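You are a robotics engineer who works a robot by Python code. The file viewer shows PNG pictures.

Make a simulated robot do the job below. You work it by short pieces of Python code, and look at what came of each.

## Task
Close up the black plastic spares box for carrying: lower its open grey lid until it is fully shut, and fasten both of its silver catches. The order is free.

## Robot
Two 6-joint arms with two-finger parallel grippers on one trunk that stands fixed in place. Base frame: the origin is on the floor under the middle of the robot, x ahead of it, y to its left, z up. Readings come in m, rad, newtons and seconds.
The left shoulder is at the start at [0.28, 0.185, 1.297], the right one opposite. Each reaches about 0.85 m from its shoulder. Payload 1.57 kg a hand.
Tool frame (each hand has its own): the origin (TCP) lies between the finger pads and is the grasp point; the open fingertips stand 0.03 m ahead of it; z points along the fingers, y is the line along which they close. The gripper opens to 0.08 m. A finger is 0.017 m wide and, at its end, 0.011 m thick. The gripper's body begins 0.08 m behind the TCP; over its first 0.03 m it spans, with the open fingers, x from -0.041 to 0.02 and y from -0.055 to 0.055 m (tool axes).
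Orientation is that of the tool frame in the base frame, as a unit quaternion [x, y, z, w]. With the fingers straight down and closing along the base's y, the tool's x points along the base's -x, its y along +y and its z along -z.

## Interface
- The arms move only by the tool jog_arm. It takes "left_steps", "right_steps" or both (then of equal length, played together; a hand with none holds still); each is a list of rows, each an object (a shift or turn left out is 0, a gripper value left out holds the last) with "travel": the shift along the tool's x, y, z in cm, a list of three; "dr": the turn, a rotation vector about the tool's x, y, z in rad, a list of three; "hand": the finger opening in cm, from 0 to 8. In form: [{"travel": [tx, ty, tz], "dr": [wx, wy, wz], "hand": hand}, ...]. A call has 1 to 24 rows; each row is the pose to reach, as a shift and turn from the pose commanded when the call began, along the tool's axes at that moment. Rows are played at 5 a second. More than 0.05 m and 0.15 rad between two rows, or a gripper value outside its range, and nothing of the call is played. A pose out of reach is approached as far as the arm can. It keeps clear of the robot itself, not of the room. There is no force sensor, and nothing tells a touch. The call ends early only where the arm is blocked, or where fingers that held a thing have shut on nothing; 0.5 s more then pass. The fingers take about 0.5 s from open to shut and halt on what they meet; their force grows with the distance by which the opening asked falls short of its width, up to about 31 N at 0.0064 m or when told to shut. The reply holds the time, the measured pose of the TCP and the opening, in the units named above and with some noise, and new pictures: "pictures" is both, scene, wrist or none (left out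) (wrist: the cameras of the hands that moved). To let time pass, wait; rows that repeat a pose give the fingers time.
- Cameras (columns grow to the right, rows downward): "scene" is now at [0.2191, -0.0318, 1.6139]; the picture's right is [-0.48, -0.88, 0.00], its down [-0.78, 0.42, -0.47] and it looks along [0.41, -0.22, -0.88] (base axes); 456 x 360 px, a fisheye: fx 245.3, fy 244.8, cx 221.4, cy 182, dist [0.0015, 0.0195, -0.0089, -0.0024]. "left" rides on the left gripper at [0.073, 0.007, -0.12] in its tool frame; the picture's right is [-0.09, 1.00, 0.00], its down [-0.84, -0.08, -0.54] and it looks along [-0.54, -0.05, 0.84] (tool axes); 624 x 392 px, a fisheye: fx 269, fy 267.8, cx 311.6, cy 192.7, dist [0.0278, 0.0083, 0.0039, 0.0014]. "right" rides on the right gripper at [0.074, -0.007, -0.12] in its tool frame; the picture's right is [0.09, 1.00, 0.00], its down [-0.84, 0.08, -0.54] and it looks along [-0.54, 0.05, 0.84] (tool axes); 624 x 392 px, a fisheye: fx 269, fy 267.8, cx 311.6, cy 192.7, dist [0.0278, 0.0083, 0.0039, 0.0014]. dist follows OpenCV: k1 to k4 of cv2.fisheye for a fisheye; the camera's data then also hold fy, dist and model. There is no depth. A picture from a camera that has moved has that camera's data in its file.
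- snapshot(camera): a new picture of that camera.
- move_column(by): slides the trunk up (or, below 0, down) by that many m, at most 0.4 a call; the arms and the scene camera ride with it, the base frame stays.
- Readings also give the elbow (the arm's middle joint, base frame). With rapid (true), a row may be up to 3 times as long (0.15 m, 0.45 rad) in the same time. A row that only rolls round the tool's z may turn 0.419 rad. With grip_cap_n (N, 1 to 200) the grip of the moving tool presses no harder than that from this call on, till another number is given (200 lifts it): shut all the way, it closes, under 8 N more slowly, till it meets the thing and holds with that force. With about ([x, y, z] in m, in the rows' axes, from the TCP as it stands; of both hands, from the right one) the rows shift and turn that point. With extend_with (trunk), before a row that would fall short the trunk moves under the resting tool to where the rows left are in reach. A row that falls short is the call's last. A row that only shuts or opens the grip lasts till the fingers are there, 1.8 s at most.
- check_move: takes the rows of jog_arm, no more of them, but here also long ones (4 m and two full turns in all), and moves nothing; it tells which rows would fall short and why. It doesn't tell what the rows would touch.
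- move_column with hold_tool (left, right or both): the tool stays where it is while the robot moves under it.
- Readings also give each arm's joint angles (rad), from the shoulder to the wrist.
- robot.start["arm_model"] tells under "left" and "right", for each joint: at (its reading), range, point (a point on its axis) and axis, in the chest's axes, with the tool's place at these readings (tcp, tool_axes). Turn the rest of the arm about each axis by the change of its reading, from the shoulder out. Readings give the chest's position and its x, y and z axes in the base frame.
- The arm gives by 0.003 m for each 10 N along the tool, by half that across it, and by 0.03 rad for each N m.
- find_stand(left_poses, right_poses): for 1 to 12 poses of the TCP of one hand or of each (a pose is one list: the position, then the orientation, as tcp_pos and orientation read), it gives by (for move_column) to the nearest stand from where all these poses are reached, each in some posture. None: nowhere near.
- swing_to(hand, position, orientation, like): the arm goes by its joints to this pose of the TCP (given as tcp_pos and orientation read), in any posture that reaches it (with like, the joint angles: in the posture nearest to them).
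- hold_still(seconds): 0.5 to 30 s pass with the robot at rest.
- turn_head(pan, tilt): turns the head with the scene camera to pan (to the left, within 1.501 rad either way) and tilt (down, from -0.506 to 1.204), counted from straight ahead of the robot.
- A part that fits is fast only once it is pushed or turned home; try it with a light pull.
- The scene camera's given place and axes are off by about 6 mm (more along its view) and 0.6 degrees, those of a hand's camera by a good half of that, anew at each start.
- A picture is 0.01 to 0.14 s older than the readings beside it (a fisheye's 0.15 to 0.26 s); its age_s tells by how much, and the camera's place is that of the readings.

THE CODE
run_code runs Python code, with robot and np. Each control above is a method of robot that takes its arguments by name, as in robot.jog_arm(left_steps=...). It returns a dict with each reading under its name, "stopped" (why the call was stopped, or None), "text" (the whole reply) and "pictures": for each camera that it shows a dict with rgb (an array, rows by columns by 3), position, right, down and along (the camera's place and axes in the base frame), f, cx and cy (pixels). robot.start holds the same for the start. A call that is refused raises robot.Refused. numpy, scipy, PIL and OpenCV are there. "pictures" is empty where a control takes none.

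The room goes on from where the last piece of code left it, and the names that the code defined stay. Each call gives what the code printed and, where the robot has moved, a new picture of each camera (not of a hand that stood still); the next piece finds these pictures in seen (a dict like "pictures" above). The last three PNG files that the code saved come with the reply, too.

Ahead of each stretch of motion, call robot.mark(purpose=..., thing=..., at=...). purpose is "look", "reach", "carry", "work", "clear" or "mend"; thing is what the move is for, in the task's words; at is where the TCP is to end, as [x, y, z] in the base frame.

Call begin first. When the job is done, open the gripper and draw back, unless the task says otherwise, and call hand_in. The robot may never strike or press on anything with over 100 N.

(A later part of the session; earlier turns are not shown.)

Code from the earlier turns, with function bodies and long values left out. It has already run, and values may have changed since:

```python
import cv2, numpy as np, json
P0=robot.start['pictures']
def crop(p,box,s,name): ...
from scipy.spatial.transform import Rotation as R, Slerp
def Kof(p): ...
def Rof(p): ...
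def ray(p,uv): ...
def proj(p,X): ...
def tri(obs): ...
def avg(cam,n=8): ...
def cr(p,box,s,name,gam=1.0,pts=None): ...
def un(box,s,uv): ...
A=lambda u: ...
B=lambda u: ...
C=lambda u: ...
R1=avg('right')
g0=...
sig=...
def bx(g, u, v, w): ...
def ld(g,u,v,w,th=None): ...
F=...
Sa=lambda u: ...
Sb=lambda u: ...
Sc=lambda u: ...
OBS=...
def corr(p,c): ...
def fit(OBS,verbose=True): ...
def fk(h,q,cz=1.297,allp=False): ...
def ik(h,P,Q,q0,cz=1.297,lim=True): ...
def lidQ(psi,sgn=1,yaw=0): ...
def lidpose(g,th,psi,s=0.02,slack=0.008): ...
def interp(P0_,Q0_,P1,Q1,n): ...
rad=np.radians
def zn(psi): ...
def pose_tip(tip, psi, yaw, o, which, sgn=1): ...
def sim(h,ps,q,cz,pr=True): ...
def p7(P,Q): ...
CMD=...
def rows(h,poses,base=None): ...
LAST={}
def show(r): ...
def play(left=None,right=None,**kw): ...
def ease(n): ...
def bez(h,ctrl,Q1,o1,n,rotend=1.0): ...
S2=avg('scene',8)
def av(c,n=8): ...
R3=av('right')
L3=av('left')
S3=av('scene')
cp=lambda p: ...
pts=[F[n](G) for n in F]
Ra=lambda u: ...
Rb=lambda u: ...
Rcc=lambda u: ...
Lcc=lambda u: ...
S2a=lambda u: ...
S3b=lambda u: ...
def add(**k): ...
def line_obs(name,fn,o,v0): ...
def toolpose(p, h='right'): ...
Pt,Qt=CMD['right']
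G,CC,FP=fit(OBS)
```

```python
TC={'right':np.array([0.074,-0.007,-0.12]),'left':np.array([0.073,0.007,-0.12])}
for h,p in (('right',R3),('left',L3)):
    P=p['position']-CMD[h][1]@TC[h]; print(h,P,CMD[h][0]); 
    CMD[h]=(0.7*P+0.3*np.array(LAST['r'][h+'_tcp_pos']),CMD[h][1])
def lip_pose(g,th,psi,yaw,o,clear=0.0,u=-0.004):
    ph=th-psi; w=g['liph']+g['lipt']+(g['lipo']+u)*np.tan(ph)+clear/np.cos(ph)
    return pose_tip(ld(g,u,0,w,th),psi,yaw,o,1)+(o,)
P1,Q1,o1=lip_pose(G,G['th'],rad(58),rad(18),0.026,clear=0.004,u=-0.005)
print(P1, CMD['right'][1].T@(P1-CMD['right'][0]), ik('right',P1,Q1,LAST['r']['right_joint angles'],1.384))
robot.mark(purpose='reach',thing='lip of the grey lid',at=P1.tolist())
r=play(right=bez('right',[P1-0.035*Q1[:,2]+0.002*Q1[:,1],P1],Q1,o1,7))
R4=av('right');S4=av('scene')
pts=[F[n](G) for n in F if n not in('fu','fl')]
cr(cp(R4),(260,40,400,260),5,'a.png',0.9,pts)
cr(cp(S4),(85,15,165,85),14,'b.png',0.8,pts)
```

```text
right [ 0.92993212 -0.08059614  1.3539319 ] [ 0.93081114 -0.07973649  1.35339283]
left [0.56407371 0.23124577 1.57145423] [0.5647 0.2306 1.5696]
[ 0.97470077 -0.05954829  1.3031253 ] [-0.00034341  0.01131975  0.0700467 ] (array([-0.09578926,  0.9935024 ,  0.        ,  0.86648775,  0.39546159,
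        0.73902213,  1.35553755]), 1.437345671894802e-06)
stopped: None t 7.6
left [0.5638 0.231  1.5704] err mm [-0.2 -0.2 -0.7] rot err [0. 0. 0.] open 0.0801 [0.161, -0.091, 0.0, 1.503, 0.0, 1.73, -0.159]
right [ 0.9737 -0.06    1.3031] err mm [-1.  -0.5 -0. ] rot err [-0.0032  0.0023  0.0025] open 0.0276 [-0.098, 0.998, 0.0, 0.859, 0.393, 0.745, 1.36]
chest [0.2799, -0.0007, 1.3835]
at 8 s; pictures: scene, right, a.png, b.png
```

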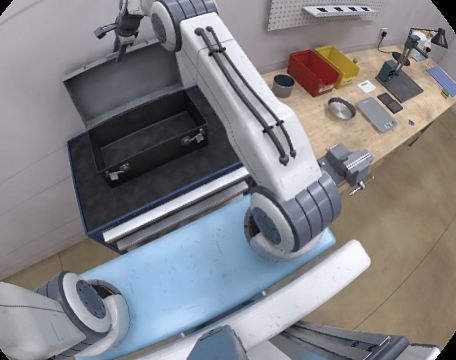

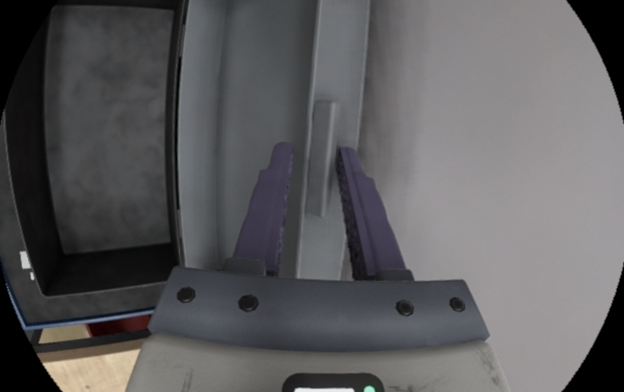

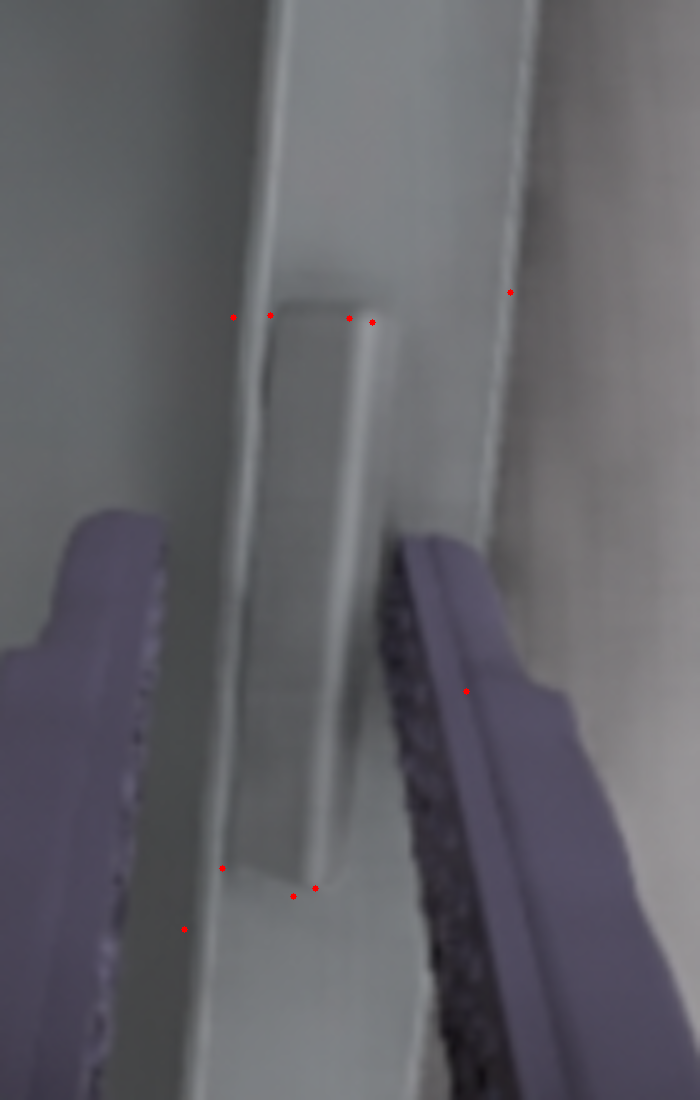

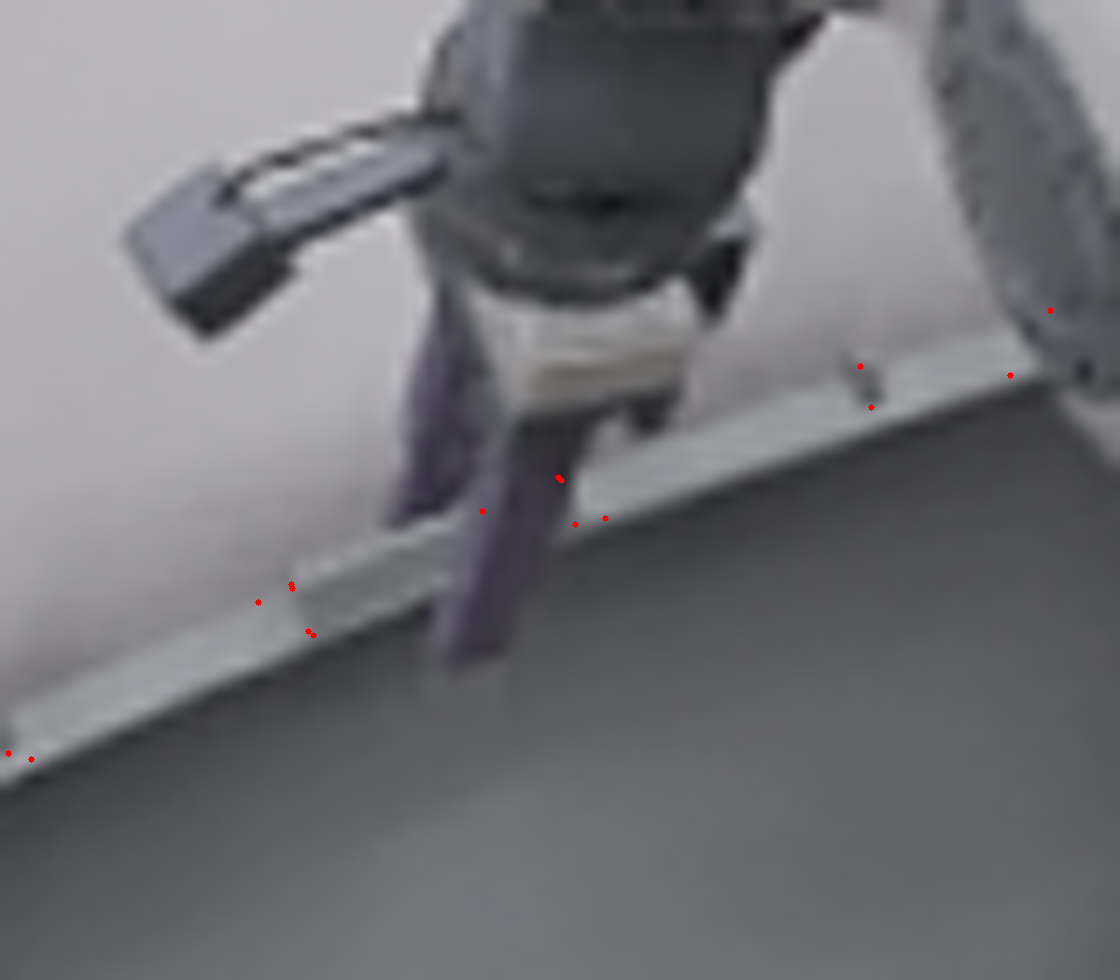

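```python
def tp(p,h):
    Rct={'right':np.array([[0.092,0.9957,0],[-0.837,0.0773,-0.5417],[-0.5394,0.05,0.8406]]).T,'left':np.array([[-0.092,0.9957,0],[-0.837,-0.0773,-0.5417],[-0.5394,-0.05,0.8406]]).T}[h]
    Q=R.from_matrix(Rof(p)@Rct.T).as_matrix(); return p['position']-Q@TC[h],Q
for p,o in ((P0['right'],0.08),(R3,0.0303),(R4,0.0276)):
    P,Q=tp(p,'right')
    X=[P+Q@[sx*0.0085,sy*o/2,0.03] for sy in(-1,1) for sx in (1,-1)]
    print(P.round(4),proj(cp(p),X).round(1).tolist(),proj(p,X).round(1).tolist())
print('seen',un((260,60),4,(481,366)),'|',un((260,0),7,(210,1000)),un((260,0),7,(576,1032)),'|',un((260,40),5,(166,516)),un((260,40),5,(402,537)))
cr(R1,(210,120,430,220),6,'a.png',0.8)
R4a=lambda u:(R4,un((260,40),5,u))
for n,u in (('lipLo',(360,313)),('lipRo',(303,888))):
    o=[(cp(p),uv) for p,uv in OBS[n] if p is R3]+[(cp(R4),R4a(u)[1])]
    print(n,tri(o),F[n](G))
# lip position from its known width
(o1_,d1),(o2_,d2)=ray(cp(R4),R4a((360,313))[1]),ray(cp(R4),R4a((303,888))[1])
t=np.linalg.lstsq(np.c_[d1,-d2],[0,G['lipw'],0],rcond=None)[0]; M=o1_+(d1*t[0]+d2*t[1])/2
P,Q=tp(R4,'right'); print('lip mid',M,'in tool',Q.T@(M-P))
```

```text
[ 0.5161 -0.3226  1.469 ] [[250.2, 138.6], [250.6, 162.7], [377.3, 149.4], [372.1, 172.5]] [[247.9, 145.4], [248.4, 169.8], [377.0, 156.3], [371.6, 179.6]]
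[ 0.9294 -0.0807  1.3536] [[290.0, 141.2], [288.6, 165.5], [338.8, 145.4], [335.2, 169.2]] [[288.2, 148.2], [286.9, 172.6], [337.9, 152.4], [334.2, 176.4]]
[ 0.9754 -0.0581  1.3031] [[292.1, 141.4], [290.6, 165.6], [336.7, 145.2], [333.1, 169.1]] [[290.4, 148.3], [289.0, 172.8], [335.7, 152.2], [332.1, 176.2]]
seen [379.875 151.125] | [289.57142857 142.42857143] [341.85714286 147.        ] | [292.8 142.8] [340. 147.]
lipLo (array([ 0.9974648 , -0.01410835,  1.28296906]), [[0.3, 0.1], [-0.4, -0.2]]) [ 0.98588089 -0.01626087  1.29678659]
lipRo (array([ 0.98835835, -0.0843405 ,  1.29447682]), [[0.7, 0.1], [-0.9, -0.2]]) [ 0.98590367 -0.0843047   1.29678659]
lip mid [ 0.98743223 -0.04955023  1.29663109] in tool [0.00440366 0.00681458 0.01392218]
at 8 s; pictures: a.png
```

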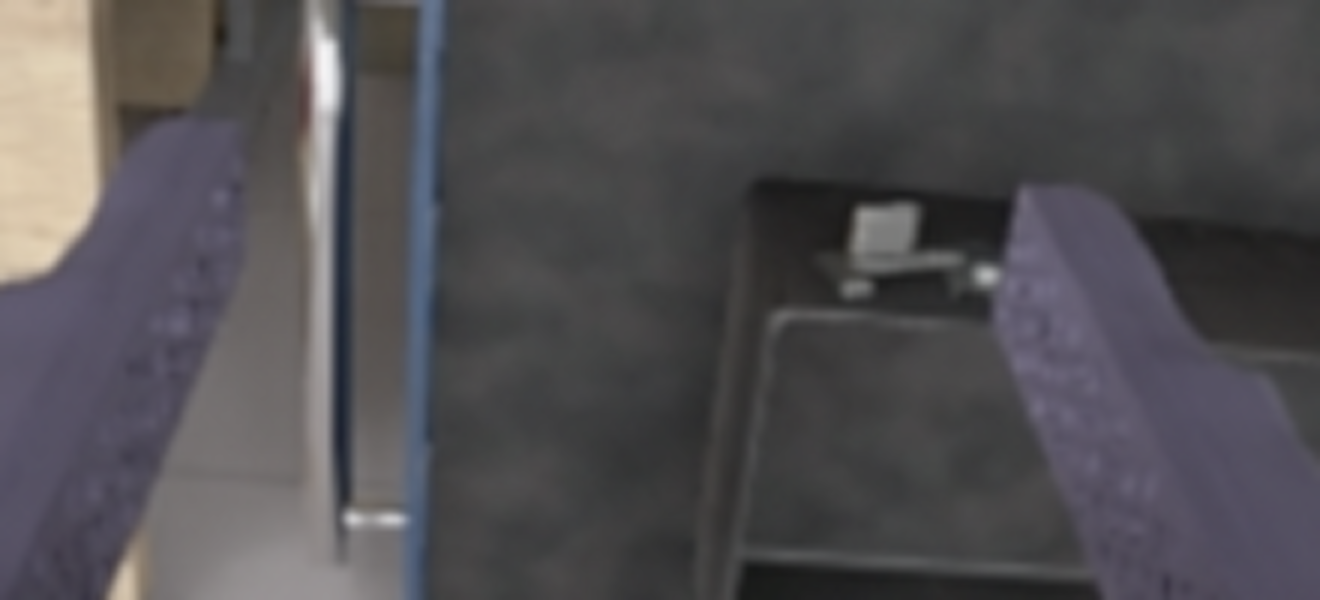

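```python
path=[lip_pose(G,G['th'],rad(57.5),rad(19),0.024,clear=0.0,u=-0.005)]
for t in ease(17):
    th=G['th']+(rad(52)-G['th'])*t
    path.append(lip_pose(G,th,rad(57.5+(25-57.5)*t),rad(19+11*min(1,t/0.5)),0.024-0.003*min(1,t*2),u=-0.005-0.0012*min(1,t/0.5)))
q=sim('right',[a[:2] for a in path],np.array(LAST['r']['right_joint angles']),1.384)
robot.mark(purpose='work',thing='grey lid of the spares box',at=path[-1][0].tolist())
r=play(right=path)
R5=av('right');S5=av('scene');L5=av('left')
def lidpts(th,g=None):
    g=g or G
    return [ld(g,u,v,w,th) for u,v,w in [(0,g['W']/2,0),(0,-g['W']/2,0),(0,g['W']/2,g['Hl']),(0,-g['W']/2,g['Hl']),(-g['lipo'],g['lipw']/2,g['liph']),(-g['lipo'],-g['lipw']/2,g['liph']),(0,0.05,0),(0,0.05,g['Hl']),(-g['pino'],g['py'],g['pinh']),(-g['pino'],-g['py'],g['pinh'])]]+[F[n](g) for n in ('FL','FR','botFL','botFR','pivL','pivR')]
pts=lidpts(rad(51))
cr(cp(R5),(60,0,480,300),3,'a.png',0.8,pts)
cr(cp(S5),(55,25,225,195),6,'b.png',0.8,pts)
cr(cp(L5),(110,90,350,290),5,'c.png',0.7,pts)
```

```text
[ 0.97  -0.06   1.305] [-0.09  0.96  0.    0.93  0.44  0.71  1.3 ] 0.0 elbow [ 0.57 -0.16  1.54] wrist [ 0.86 -0.13  1.48]
[ 0.963 -0.06   1.307] [-0.09  0.92  0.    1.02  0.5   0.66  1.24] 0.0 elbow [ 0.56 -0.16  1.55] wrist [ 0.85 -0.14  1.48]
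[ 0.954 -0.061  1.308] [-0.08  0.87  0.    1.12  0.58  0.6   1.14] 0.0 elbow [ 0.55 -0.16  1.57] wrist [ 0.83 -0.14  1.48]
[ 0.944 -0.061  1.31 ] [-0.07  0.83  0.    1.23  0.7   0.54  1.01] 0.0 elbow [ 0.54 -0.17  1.58] wrist [ 0.82 -0.15  1.48]
[ 0.932 -0.062  1.311] [-0.07  0.78  0.    1.34  0.86  0.49  0.83] 0.0 elbow [ 0.54 -0.17  1.59] wrist [ 0.8  -0.15  1.47]
[ 0.918 -0.063  1.312] [-0.06  0.73  0.    1.44  1.06  0.45  0.61] 0.0 elbow [ 0.53 -0.17  1.6 ] wrist [ 0.79 -0.16  1.47]
[ 0.904 -0.063  1.312] [-0.05  0.69  0.    1.55  1.28  0.44  0.35] 0.0 elbow [ 0.52 -0.17  1.61] wrist [ 0.77 -0.16  1.46]
[ 0.89  -0.064  1.311] [-0.04  0.66  0.    1.65  1.51  0.46  0.09] 0.0 elbow [ 0.51 -0.18  1.62] wrist [ 0.75 -0.17  1.45]
[ 0.875 -0.065  1.308] [-0.02  0.64  0.    1.75  1.72  0.5  -0.15] 0.0 elbow [ 0.5  -0.18  1.63] wrist [ 0.73 -0.17  1.44]
[ 0.86  -0.065  1.305] [-0.02  0.61  0.    1.84  1.89  0.54 -0.36] 0.0 elbow [ 0.5  -0.18  1.63] wrist [ 0.71 -0.18  1.43]
[ 0.845 -0.065  1.301] [-0.02  0.59  0.    1.93  2.06  0.58 -0.55] 0.0 elbow [ 0.49 -0.18  1.64] wrist [ 0.69 -0.18  1.42]
[ 0.831 -0.065  1.296] [-0.02  0.58  0.    2.01  2.19  0.64 -0.72] 0.0 elbow [ 0.49 -0.18  1.64] wrist [ 0.67 -0.18  1.41]
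[ 0.818 -0.065  1.29 ] [-0.02  0.58  0.    2.09  2.3   0.71 -0.86] 0.0 elbow [ 0.49 -0.18  1.64] wrist [ 0.65 -0.18  1.4 ]
[ 0.806 -0.065  1.284] [-0.02  0.59  0.    2.15  2.39  0.78 -0.97] 0.0 elbow [ 0.49 -0.18  1.64] wrist [ 0.64 -0.18  1.38]
[ 0.795 -0.065  1.277] [-0.02  0.6   0.    2.2   2.45  0.86 -1.06] 0.0 elbow [ 0.49 -0.18  1.64] wrist [ 0.63 -0.18  1.37]
[ 0.786 -0.065  1.271] [-0.02  0.62  0.    2.25  2.49  0.93 -1.13] 0.0 elbow [ 0.5  -0.18  1.63] wrist [ 0.61 -0.18  1.36]
[ 0.779 -0.065  1.266] [-0.02  0.64  0.    2.28  2.53  0.99 -1.19] 0.0 elbow [ 0.5  -0.18  1.63] wrist [ 0.6  -0.18  1.35]
[ 0.773 -0.065  1.261] [-0.02  0.65  0.    2.3   2.55  1.04 -1.23] 0.0 elbow [ 0.51 -0.18  1.62] wrist [ 0.6  -0.18  1.34]
stopped: None t 11.7
left [0.5636 0.2311 1.5705] err mm [-0.4 -0.1 -0.6] rot err [0. 0. 0.] open 0.0801 [0.161, -0.091, 0.0, 1.503, 0.0, 1.73, -0.159]
right [ 0.7724 -0.0648  1.2612] err mm [-0.4  0.5 -0.2] rot err [-0.0031 -0.0007 -0.0051] open 0.0219 [-0.026, 0.654, 0.0, 2.306, 2.56, 1.042, -1.239]
chest [0.2797, -0.0007, 1.3835]
at 12 s; pictures: scene, right, a.png, b.png, c.png
```

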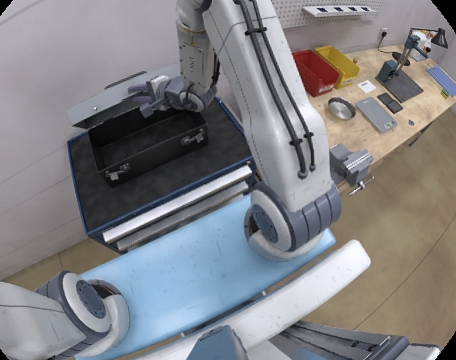

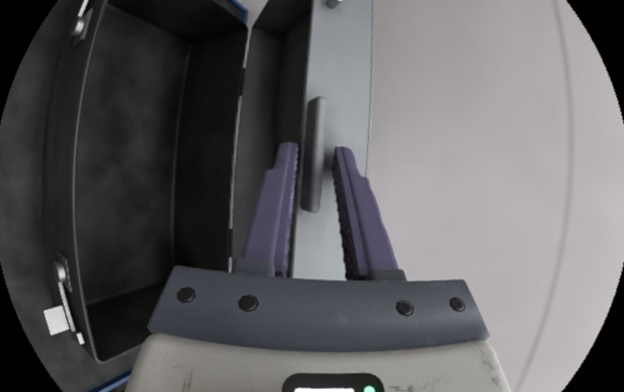

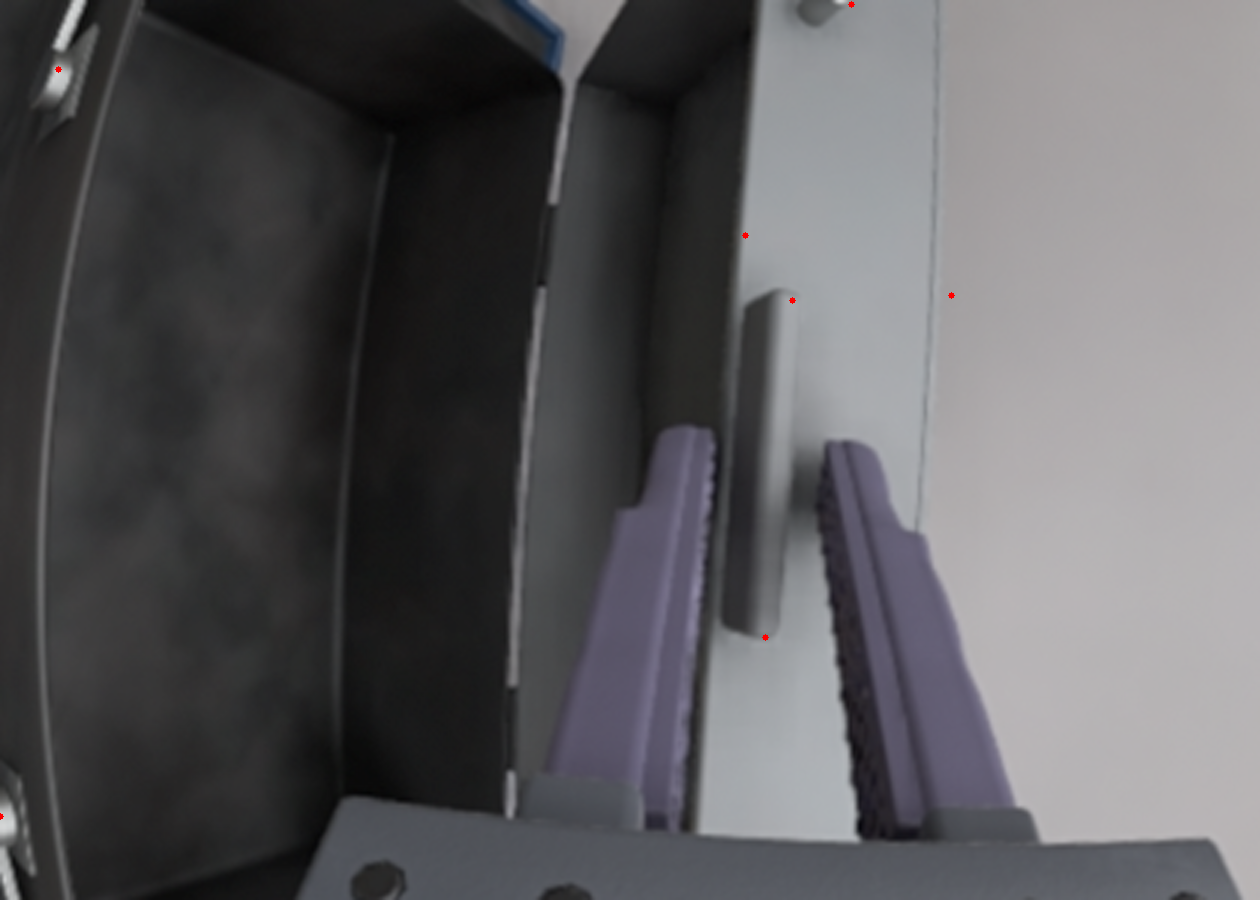

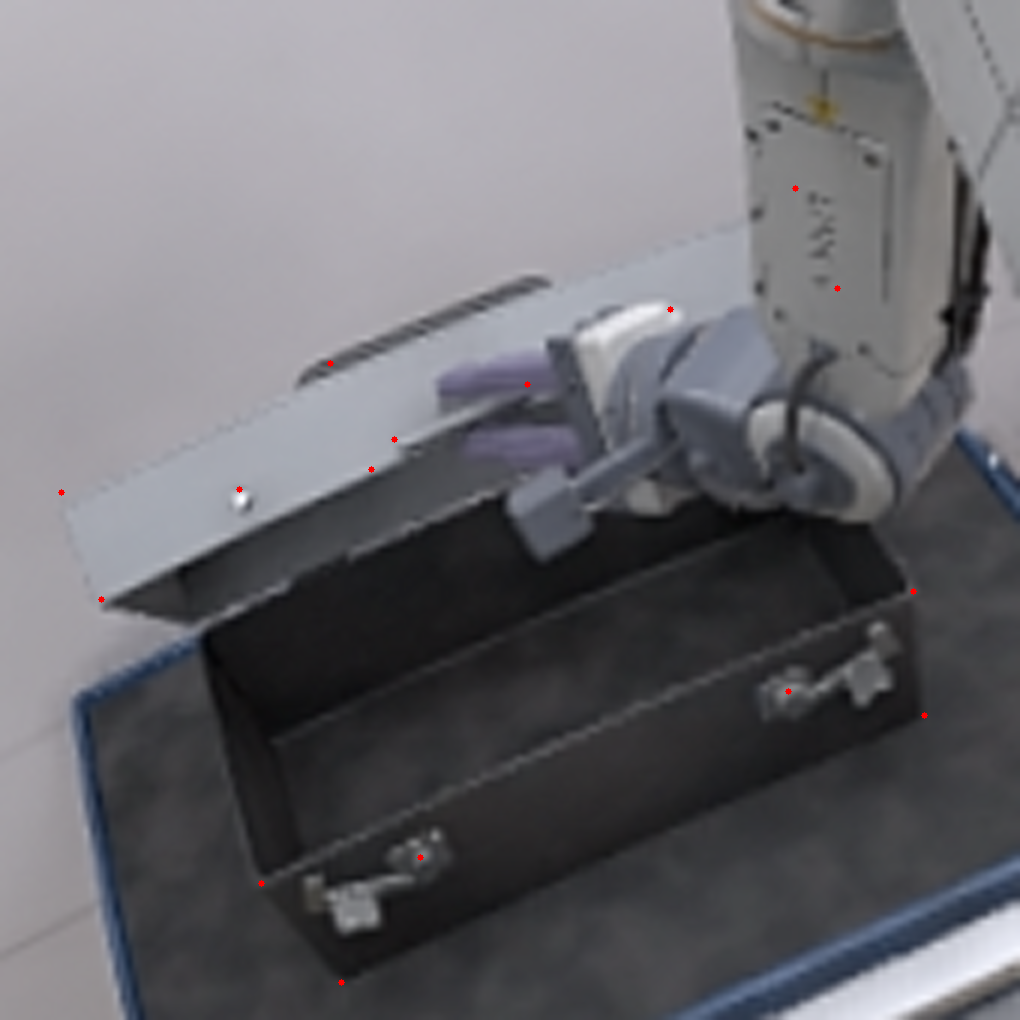

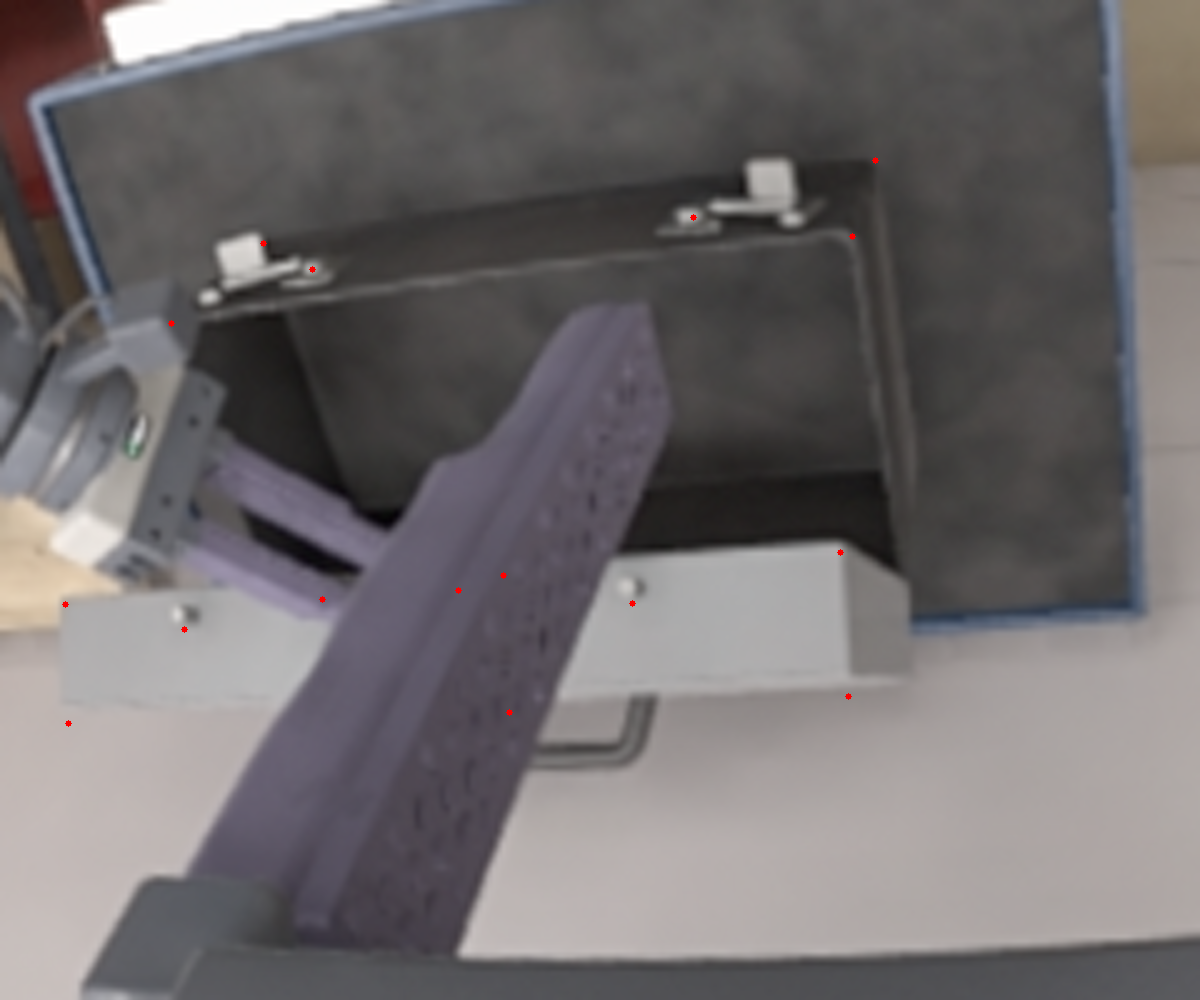

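```python
R5a=lambda u:(R5,un((60,0),3,u)); S5b=lambda u:(S5,un((55,25),6,u)); L5c=lambda u:(L5,un((110,90),5,u))
g0['th5']=rad(50); sig['th5']=0.1
F['lFL5']=lambda g:ld(g,0,g['W']/2,0,g['th5']); F['lFR5']=lambda g:ld(g,0,-g['W']/2,0,g['th5'])
F['lFLt5']=lambda g:ld(g,0,g['W']/2,g['Hl'],g['th5']); F['lFRt5']=lambda g:ld(g,0,-g['W']/2,g['Hl'],g['th5'])
F['lipLo5']=lambda g:ld(g,-g['lipo'],g['lipw']/2,g['liph'],g['th5']); F['lipRo5']=lambda g:ld(g,-g['lipo'],-g['lipw']/2,g['liph'],g['th5'])
F['lipLi5']=lambda g:ld(g,0,g['lipw']/2,g['liph'],g['th5']); F['lipRi5']=lambda g:ld(g,0,-g['lipw']/2,g['liph'],g['th5'])
F['pinLo5']=lambda g:ld(g,-g['pino'],g['py'],g['pinh'],g['th5']); F['pinRo5']=lambda g:ld(g,-g['pino'],-g['py'],g['pinh'],g['th5'])
F['pinLi5']=lambda g:ld(g,0,g['py'],g['pinh'],g['th5'])
add(lFL5=[S5b((101,608)),L5c((841,543))],lFR5=[L5c((60,598))],lFLt5=[S5b((63,510)),L5c((849,680))],lFRt5=[L5c((64,705))],
 lipLo5=[R5a((781,289))],lipRo5=[R5a((760,637))],lipLi5=[R5a((744,308))],lipRi5=[R5a((722,624))],pinLo5=[S5b((241,498)),L5c((629,586))],pinRo5=[L5c((180,614))],pinLi5=[R5a((812,12))],
 lipLo=[R4a((360,313))],lipRo=[R4a((303,888))],lipLi=[R4a((277,308))],lipRi=[R4a((228,862))],pivL=[R5a((53,84))],pivR=[(R5,np.array([60.,273.]))],BL=[R5a((562,76))],FR=[(R5,np.array([99.,361.]))])
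for i,(o,v) in enumerate([(R5a((757,10)),.11),(R5a((736,300)),.035),(R5a((698,800)),-.05)]): line_obs(f'rim5{i}',lambda g,v:ld(g,0,v,0,g['th5']),o,v)
for i,(o,v) in enumerate([(R5a((942,10)),.11),(R5a((934,300)),.035)]): line_obs(f'top5{i}',lambda g,v:ld(g,0,v,g['Hl'],g['th5']),o,v)
for i,(o,v) in enumerate([(R5a((131,15)),.11),(R5a((64,300)),.035),(R5a((42,560)),-.05),(R5a((62,850)),-.1)]): line_obs(f'brim5{i}',lambda g,v:bx(g,0.001,v,0),o,v)
for n in ('top0','top3','lFRt'): OBS[n]=[]
G,CC,FP=fit(OBS,False)
print({k:round(v,4) for k,v in G.items() if not k.startswith('v_')},CC,FP)
P,Q=tp(R5,'right'); print(P,CMD['right'][0])
def inlid(X,th,g=None):
    g=g or G; O=ld(g,0,0,0,th); return np.array([(X-O)@(ld(g,*e,th)-O) for e in np.eye(3)])
for sx in (1,0,-1): print(inlid(P+Q@[sx*0.0085,-0.0115,0.03],G['th5']).round(4),inlid(P+Q@[sx*0.0085,0.0115,0.03],G['th5']).round(4))
cr(R5,(20,240,130,370),8,'a.png',0.6)
```

```text
{'x0': 0.7159, 'y0': -0.0494, 'yaw': 0.0032, 'W': 0.3943, 'D': 0.203, 'zr': 1.0819, 'zb': 0.9646, 'th': 1.8373, 'hx': 0.0059, 'hz': 0.0037, 'Hl': 0.0544, 'py': 0.1118, 'pz': -0.0311, 'px': -0.0072, 'lipw': 0.0676, 'lipo': 0.0125, 'liph': 0.0049, 'pinh': 0.0138, 'pino': 0.0114, 'lipt': 0.0031, 'th5': 0.8735} {'scene': array([ 0.00093467,  0.00301849, -0.00377982, -0.00928052, -0.00119209,
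       -0.00479236]), 'left': array([ 0.00155827,  0.00034876,  0.00208631,  0.00080637,  0.0076601 ,
       -0.00587751]), 'right': array([-0.00210528,  0.0022776 , -0.00391387, -0.00963877,  0.00112872,
        0.00249423])} {'tabL': array([0.69253248, 0.10624688, 1.05350772]), 'tabR': array([ 0.69407551, -0.20412254,  1.05184155]), 'cartFR': array([ 0.59190876, -0.38288432,  0.96808771]), 'cartBL': array([1.03237189, 0.28390415, 0.97902241]), 'cartFL': array([0.58919868, 0.28364234, 0.97322474]), 'cartBR': array([ 1.04052764, -0.38133278,  0.97114803]), 'tipL': array([0.70586084, 0.11875676, 1.07723323]), 'tipR': array([ 0.70799496, -0.21649477,  1.07350949])}
[ 0.77404371 -0.06496104  1.26102387] [ 0.77284049 -0.06534474  1.26135302]
[ 0.0023  0.0064 -0.0003] [-0.0075  0.0064  0.0205]
[ 0.0061 -0.001   0.0015] [-0.0037 -0.001   0.0223]
[ 0.0099 -0.0084  0.0033] [ 0.0001 -0.0084  0.0241]
at 12 s; pictures: a.png
```

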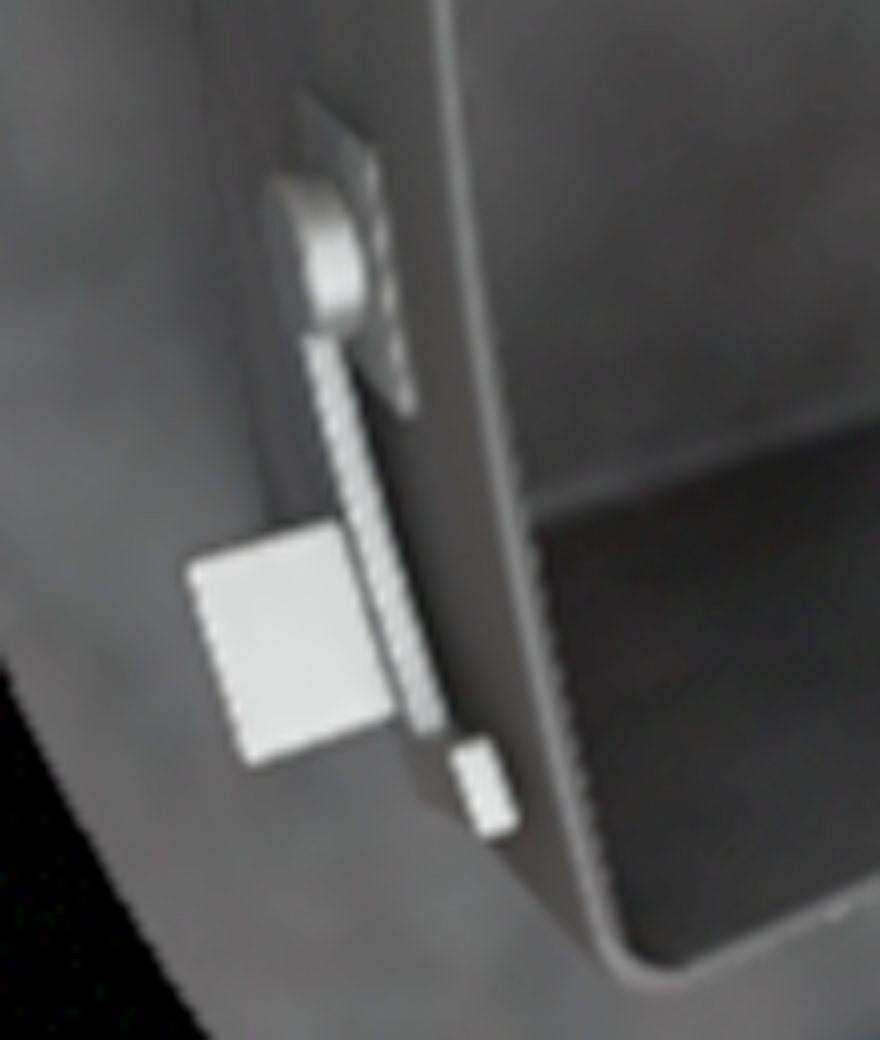

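```python
from scipy.optimize import brentq
Hg=bx(G,G['D']+G['hx'],0,G['hz']); P,Q=CMD['right']; yaw=rad(30)
path=[]
for i,o in enumerate([0.034,0.046,0.058,0.07,0.08]):
    path.append((Hg+R.from_rotvec([0,-rad(1.0*(i+1)),0]).apply(P-Hg),Q,o))
z,n=zn(rad(25)); tipc=path[-1][0]+Q@[0,-0.04,0.03]
th0=brentq(lambda t:(ld(G,0,0,0,t)-tipc)@n,0.2,1.2); s0=(tipc-ld(G,0,0,0,th0))@z; print(np.degrees(th0),s0)
for th in list(np.linspace(np.degrees(th0),14,8)[1:])+[11.3,9,7.2,5.8]:
    psi=rad(np.interp(th,[6,np.degrees(th0)],[21,25])); s=np.interp(th,[5.8,9,14,25,np.degrees(th0)],[0.002,0.008,0.012,0.012,s0])
    path.append(pose_tip(ld(G,0,0,0,rad(th))+s*zn(psi)[0],psi,yaw,0.08,-1)+(0.08,))
lead=0.00425*zn(rad(21))[0]
for u,w in [(0.001,0.0165),(-0.0035,0.015),(-0.004,0.010),(-0.004,0.005),(-0.0045,0.0),(-0.008,-0.003),(-0.02,-0.004)]:
    path.append(pose_tip(bx(G,u,0,w)-lead,rad(21),yaw,0.08,-1)+(0.08,))
print(len(path))
for a in path: print((a[0]+a[1]@[-0.0085,-a[2]/2,0.03]-bx(G,0,0,0)).round(4),end=' ')
q=sim('right',[a[:2] for a in path],np.array(LAST['r']['right_joint angles']),1.384,False); print(q)
robot.mark(purpose='work',thing='grey lid of the spares box',at=path[-1][0].tolist())
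r=play(right=path)
R6=av('right');S6=av('scene');L6=av('left')
pts=lidpts(0)
cr(cp(R6),(160,0,480,300),4,'a.png',0.8,pts)
cr(cp(S6),(55,55,225,205),6,'b.png',0.8,pts)
cr(cp(L6),(110,90,350,250),5,'c.png',0.7,pts)
```

```text
36.01443056543723 0.012242020262868377
23
[ 0.0741 -0.0083  0.1486] [ 0.0686 -0.0083  0.1405] [ 0.0631 -0.0083  0.1322] [ 0.0577 -0.0083  0.124 ] [ 0.0527 -0.0083  0.1165] [ 0.0464 -0.0073  0.1071] [ 0.0406 -0.0073  0.0974] [ 0.0353 -0.0073  0.0873] [ 0.0307 -0.0073  0.0769] [ 0.0267 -0.0073  0.0663] [ 0.0232 -0.0073  0.0555] [ 0.0204 -0.0073  0.0445] [ 0.0164 -0.0074  0.0358] [ 0.0134 -0.0074  0.0282] [ 0.0095 -0.0074  0.023 ] [ 0.0065 -0.0074  0.0189] [ 0.001  -0.0074  0.0165] [-0.0035 -0.0074  0.015 ] [-0.004  -0.0074  0.01  ] [-0.004  -0.0074  0.005 ] [-0.0045 -0.0074 -0.    ] [-0.008  -0.0074 -0.003 ] [-0.02   -0.0074 -0.004 ] [-0.0371848   1.19204602  0.          2.4113202   2.65048228  1.6614063
 -1.60409615]
stopped: None t 16.7
left [0.5637 0.231  1.5704] err mm [-0.3 -0.2 -0.7] rot err [0. 0. 0.] open 0.0801 [0.161, -0.091, 0.0, 1.503, 0.0, 1.73, -0.159]
right [ 0.6826 -0.0644  1.1248] err mm [ 0.6  0.  -1.2] rot err [-0.0029 -0.0018  0.0007] open 0.0801 [-0.037, 1.197, 0.0, 2.409, 2.649, 1.662, -1.609]
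chest [0.2798, -0.0007, 1.3835]
at 17 s; pictures: scene, right, a.png, b.png, c.png
```

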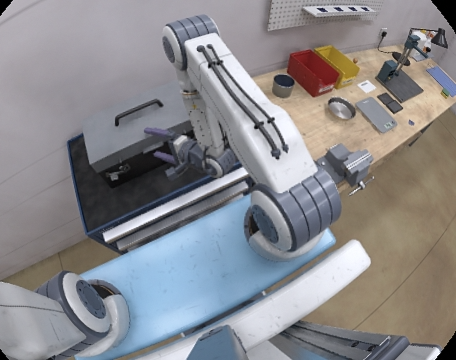

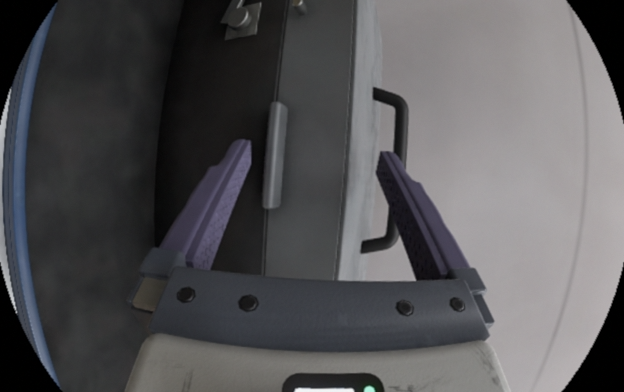

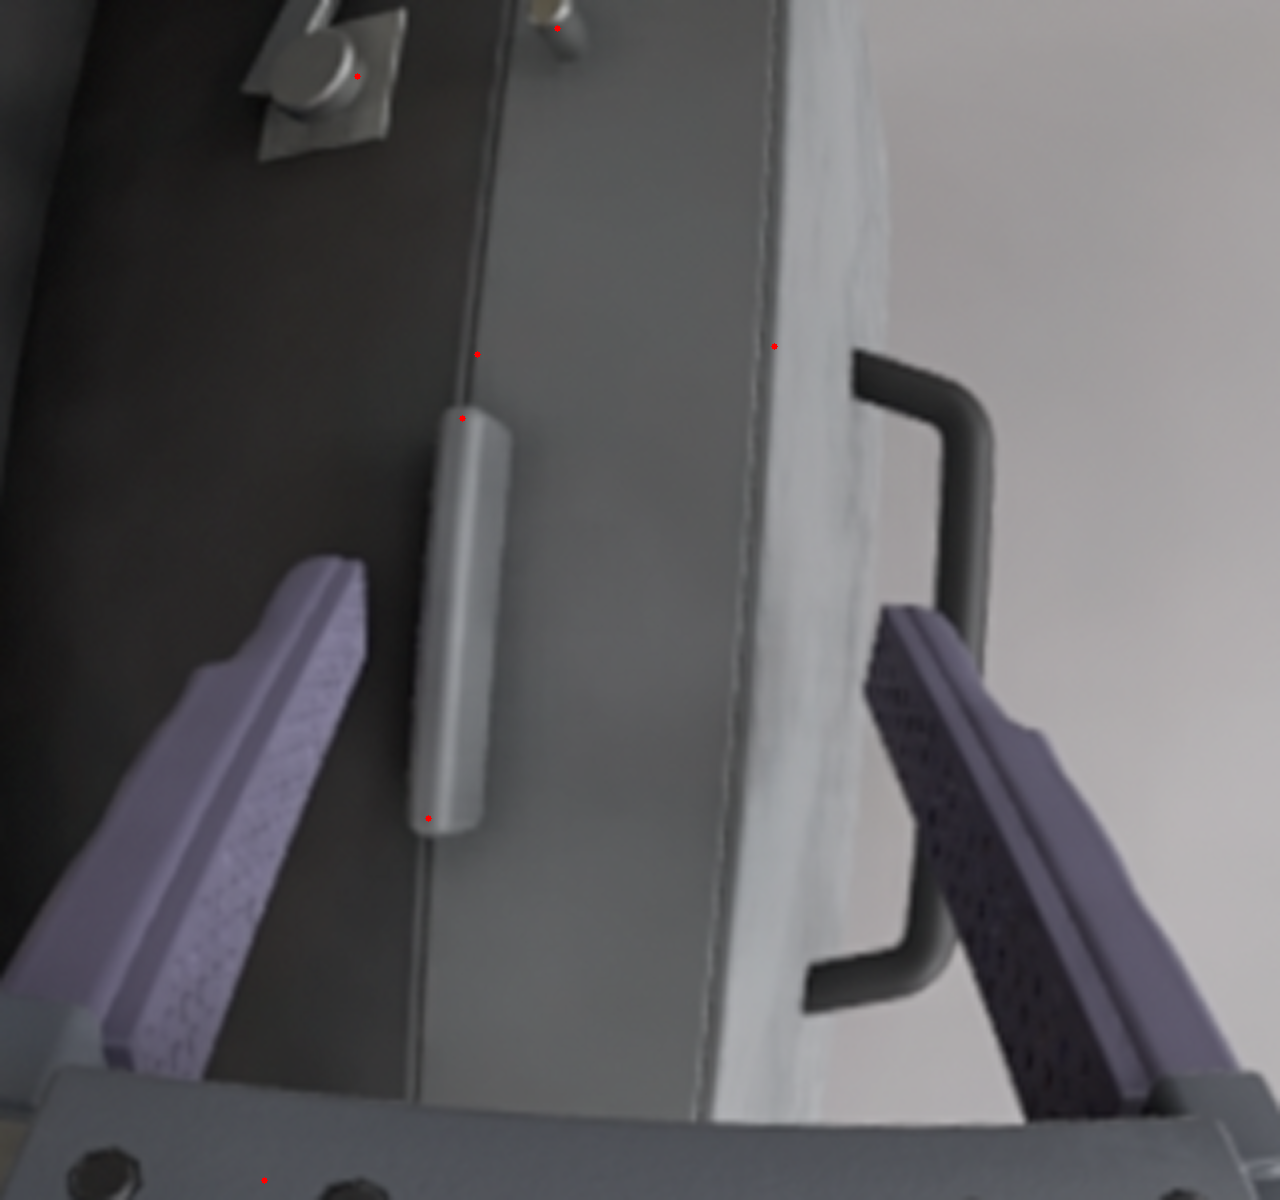

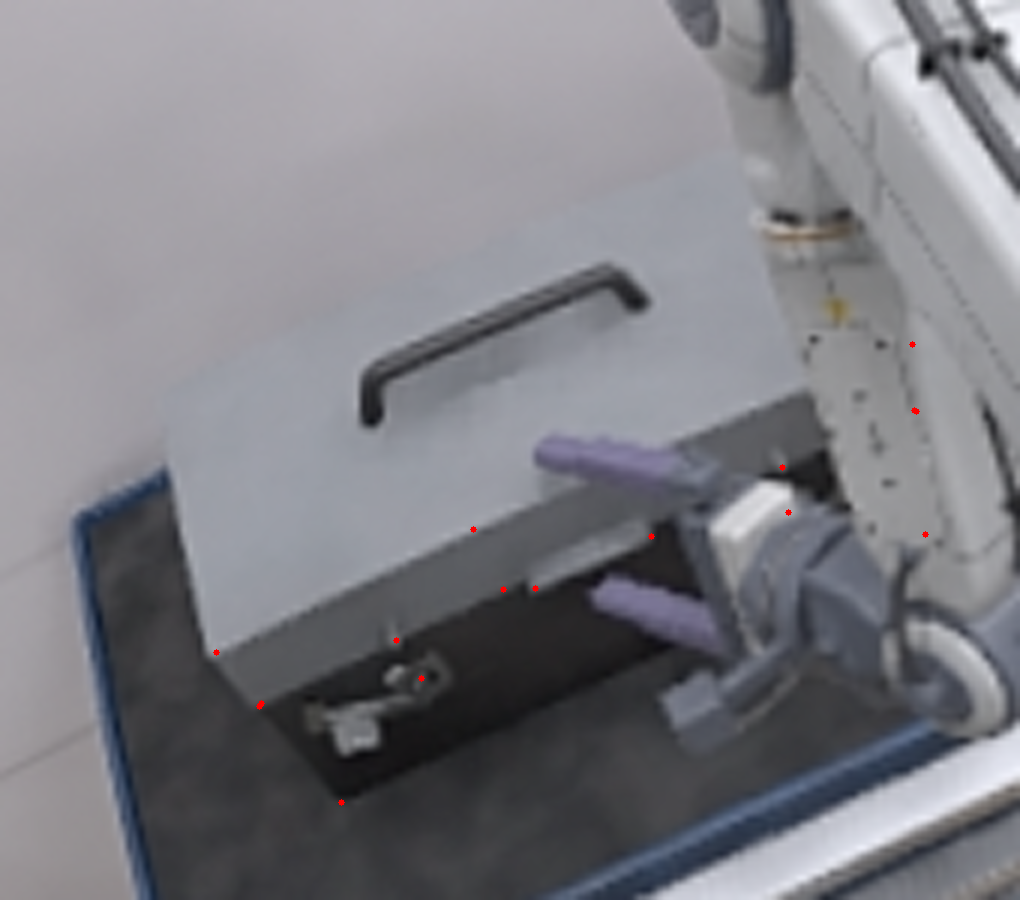

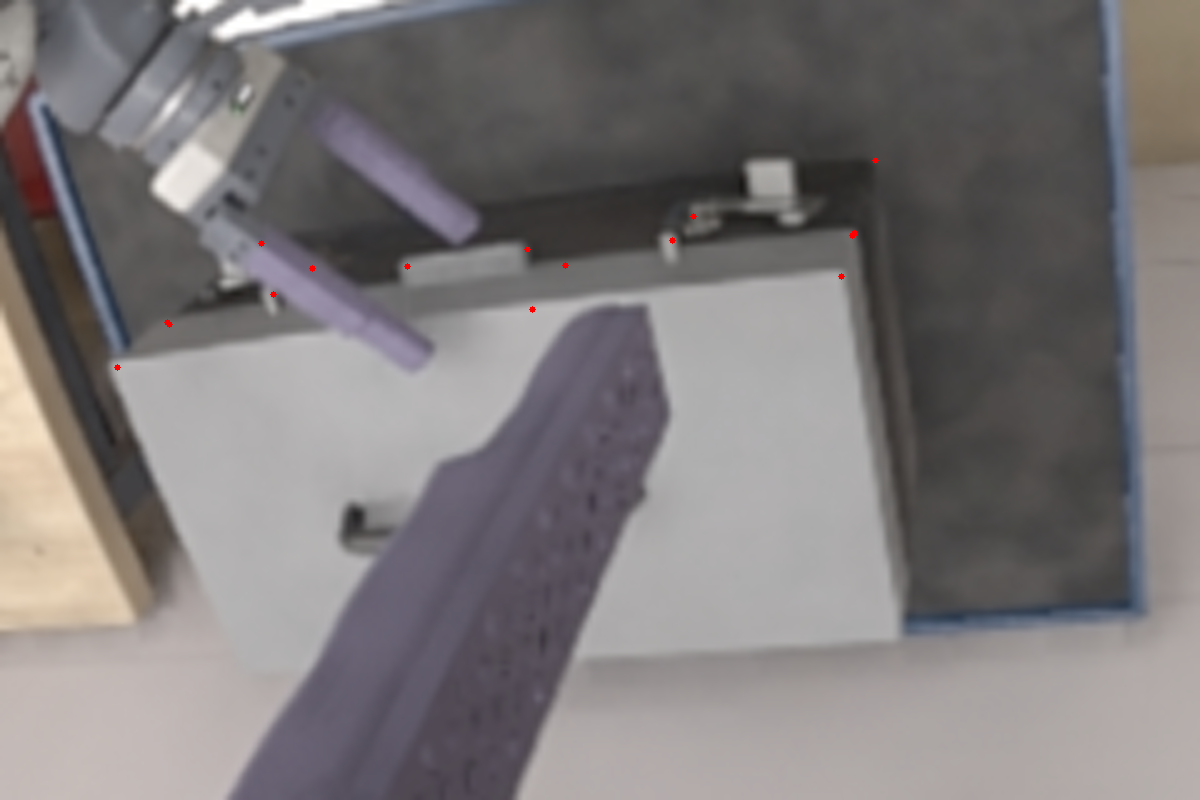

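```python
PSI=rad(15); YAW=rad(28)
PR,QR=pose_tip(bx(G,-0.052,-0.166,-0.051),PSI,YAW,0,0,1)
PL,QL=pose_tip(bx(G,-0.052,0.166,-0.051),PSI,-YAW,0,0,-1)
N=22
pr=bez('right',[[0.635,-0.085,1.125],[0.625,-0.19,1.07],PR],QR,0.0,N)
pr=[(a,b,float(np.interp(i,[5,14],[0.08,0.0]))) for i,(a,b,c) in enumerate(pr)]
pl=bez('left',[[0.68,0.27,1.42],[0.67,0.27,1.10],PL],QL,0.0,N)
pl=[(a,b,float(np.interp(i,[5,14],[0.08,0.0]))) for i,(a,b,c) in enumerate(pl)]
sim('right',[a[:2] for a in pr[1::3]],np.array(LAST['r']['right_joint angles']),1.384)
print(); sim('left',[a[:2] for a in pl],np.array(LAST['r']['left_joint angles']),1.384)
print([ (a[0]+a[1]@[-0.0085,a[2]/2+0.011,0.03]).round(3).tolist() for a in pr[:14]])
print(robot.check_move(left_steps=rows('left',pl),right_steps=rows('right',pr))['text'])
```

```text
[ 0.674 -0.069  1.125] [-0.02  1.21  0.    2.43  2.63  1.69 -1.63] 0.0 elbow [ 0.6  -0.18  1.47] wrist [ 0.49 -0.18  1.19]
[ 0.66  -0.083  1.121] [ 0.05  1.26  0.    2.45  2.57  1.75 -1.7 ] 0.0 elbow [ 0.6  -0.2   1.45] wrist [ 0.48 -0.19  1.19]
[ 0.647 -0.107  1.11 ] [ 0.18  1.32  0.    2.45  2.45  1.77 -1.81] 0.0 elbow [ 0.6  -0.24  1.43] wrist [ 0.46 -0.22  1.17]
[ 0.638 -0.14   1.094] [ 0.36  1.39  0.    2.4   2.29  1.72 -1.91] 0.0 elbow [ 0.59 -0.3   1.41] wrist [ 0.45 -0.25  1.15]
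[ 0.633 -0.174  1.075] [ 0.53  1.44  0.    2.31  2.14  1.64 -1.95] 0.0 elbow [ 0.56 -0.35  1.39] wrist [ 0.44 -0.28  1.13]
[ 0.634 -0.203  1.057] [ 0.65  1.48  0.    2.22  2.04  1.57 -1.94] 0.0 elbow [ 0.54 -0.39  1.38] wrist [ 0.44 -0.31  1.11]
[ 0.637 -0.222  1.043] [ 0.71  1.51  0.    2.14  1.99  1.53 -1.92] 0.0 elbow [ 0.53 -0.4   1.37] wrist [ 0.45 -0.33  1.1 ]

[0.573 0.234 1.559] [ 0.19 -0.08  0.    1.53  0.03  1.68 -0.16] 0.0 elbow [0.29 0.19 1.71] wrist [0.57 0.24 1.78]
[0.583 0.237 1.544] [ 0.23 -0.07  0.    1.57  0.08  1.61 -0.16] 0.0 elbow [0.29 0.19 1.71] wrist [0.57 0.25 1.77]
[0.593 0.241 1.525] [ 0.27 -0.05  0.    1.63  0.13  1.53 -0.17] 0.0 elbow [0.3  0.19 1.71] wrist [0.58 0.27 1.75]
[0.604 0.244 1.502] [ 0.31 -0.03  0.    1.69  0.19  1.44 -0.19] 0.0 elbow [0.3  0.19 1.71] wrist [0.58 0.28 1.72]
[0.615 0.248 1.476] [ 0.35 -0.01  0.    1.77  0.25  1.34 -0.22] 0.0 elbow [0.31 0.2  1.71] wrist [0.59 0.3  1.69]
[0.625 0.25  1.447] [ 0.39  0.02  0.    1.85  0.33  1.23 -0.26] 0.0 elbow [0.32 0.2  1.71] wrist [0.59 0.31 1.66]
[0.634 0.252 1.415] [ 0.42  0.06  0.    1.94  0.43  1.11 -0.33] 0.0 elbow [0.33 0.21 1.71] wrist [0.58 0.32 1.62]
[0.642 0.253 1.38 ] [ 0.46  0.11  0.    2.02  0.56  1.   -0.42] 0.0 elbow [0.34 0.22 1.71] wrist [0.58 0.33 1.58]
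[0.648 0.253 1.344] [ 0.49  0.18  0.    2.11  0.71  0.89 -0.56] 0.0 elbow [0.36 0.23 1.7 ] wrist [0.58 0.34 1.54]
[0.653 0.251 1.308] [ 0.52  0.26  0.    2.18  0.91  0.81 -0.75] 0.0 elbow [0.38 0.24 1.69] wrist [0.57 0.35 1.49]
[0.656 0.248 1.271] [ 0.55  0.37  0.    2.25  1.15  0.76 -0.99] 0.0 elbow [0.41 0.26 1.68] wrist [0.56 0.36 1.44]
[0.658 0.243 1.235] [ 0.57  0.49  0.    2.3   1.4   0.77 -1.24] 0.0 elbow [0.44 0.28 1.66] wrist [0.55 0.36 1.4 ]
[0.659 0.236 1.201] [ 0.58  0.62  0.    2.34  1.63  0.83 -1.47] 0.0 elbow [0.46 0.31 1.63] wrist [0.54 0.35 1.35]
[0.659 0.227 1.169] [ 0.58  0.77  0.    2.35  1.8   0.92 -1.66] 0.0 elbow [0.49 0.33 1.6 ] wrist [0.53 0.35 1.31]
[0.657 0.217 1.141] [ 0.58  0.91  0.    2.36  1.93  1.03 -1.79] 0.0 elbow [0.52 0.34 1.56] wrist [0.51 0.34 1.26]
[0.655 0.205 1.115] [ 0.57  1.05  0.    2.35  2.02  1.16 -1.88] 0.0 elbow [0.53 0.35 1.52] wrist [0.5  0.33 1.23]
[0.652 0.193 1.094] [ 0.55  1.18  0.    2.33  2.08  1.28 -1.93] 0.0 elbow [0.55 0.35 1.48] wrist [0.49 0.31 1.19]
[0.649 0.179 1.076] [ 0.52  1.3   0.    2.3   2.14  1.4  -1.97] 0.0 elbow [0.56 0.35 1.44] wrist [0.48 0.3  1.16]
[0.646 0.166 1.062] [ 0.47  1.4   0.    2.28  2.18  1.52 -1.98] 0.0 elbow [0.57 0.34 1.41] wrist [0.47 0.28 1.14]
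[0.643 0.153 1.051] [ 0.42  1.48  0.    2.25  2.23  1.63 -1.97] 0.0 elbow [0.58 0.32 1.38] wrist [0.46 0.27 1.12]
[0.64  0.141 1.043] [ 0.36  1.55  0.    2.23  2.28  1.73 -1.95] 0.0 elbow [0.59 0.3  1.36] wrist [0.45 0.25 1.1 ]
[0.638 0.131 1.038] [ 0.3   1.6   0.    2.21  2.34  1.82 -1.93] 0.0 elbow [0.59 0.28 1.34] wrist [0.45 0.24 1.09]
[[0.725, -0.059, 1.163], [0.721, -0.061, 1.162], [0.716, -0.065, 1.162], [0.711, -0.069, 1.16], [0.706, -0.075, 1.158], [0.701, -0.082, 1.156], [0.695, -0.091, 1.148], [0.689, -0.1, 1.14], [0.684, -0.11, 1.131], [0.679, -0.121, 1.122], [0.675, -0.133, 1.112], [0.672, -0.144, 1.101], [0.669, -0.156, 1.091], [0.667, -0.167, 1.08]]
every row is in reach
at 17 s; pictures: scene
```

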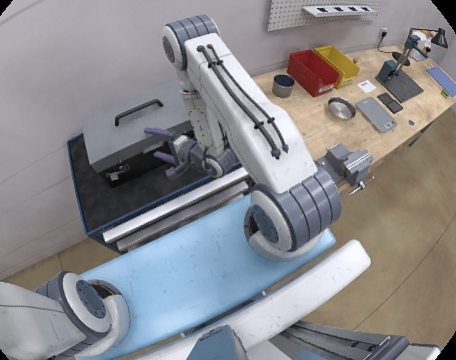

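```python
robot.mark(purpose='reach',thing='both silver catches',at=PR.tolist())
r=play(left=pl,right=pr)
R7=av('right');S7=av('scene');L7=av('left')
pts=lidpts(0)+[FP[k] for k in ('tabL','tabR','tipL','tipR')]
cr(cp(R7),(300,0,520,220),6,'a.png',0.7,pts)
cr(cp(L7),(104,0,324,220),6,'b.png',0.7,pts)
```

```text
stopped: None t 21.5
left [0.6388 0.1307 1.0371] err mm [ 1.   0.1 -0.6] rot err [-0.0012 -0.0011 -0.0001] open 0.0 [0.297, 1.6, 0.0, 2.21, 2.337, 1.815, -1.92]
right [ 0.6387 -0.2287  1.039 ] err mm [-0.1  0.9  1.3] rot err [ 0.0004  0.0009 -0.0017] open 0.0 [0.731, 1.527, 0.0, 2.103, 1.976, 1.518, -1.904]
chest [0.2798, -0.0006, 1.3835]
at 22 s; pictures: scene, right, left, a.png, b.png
```

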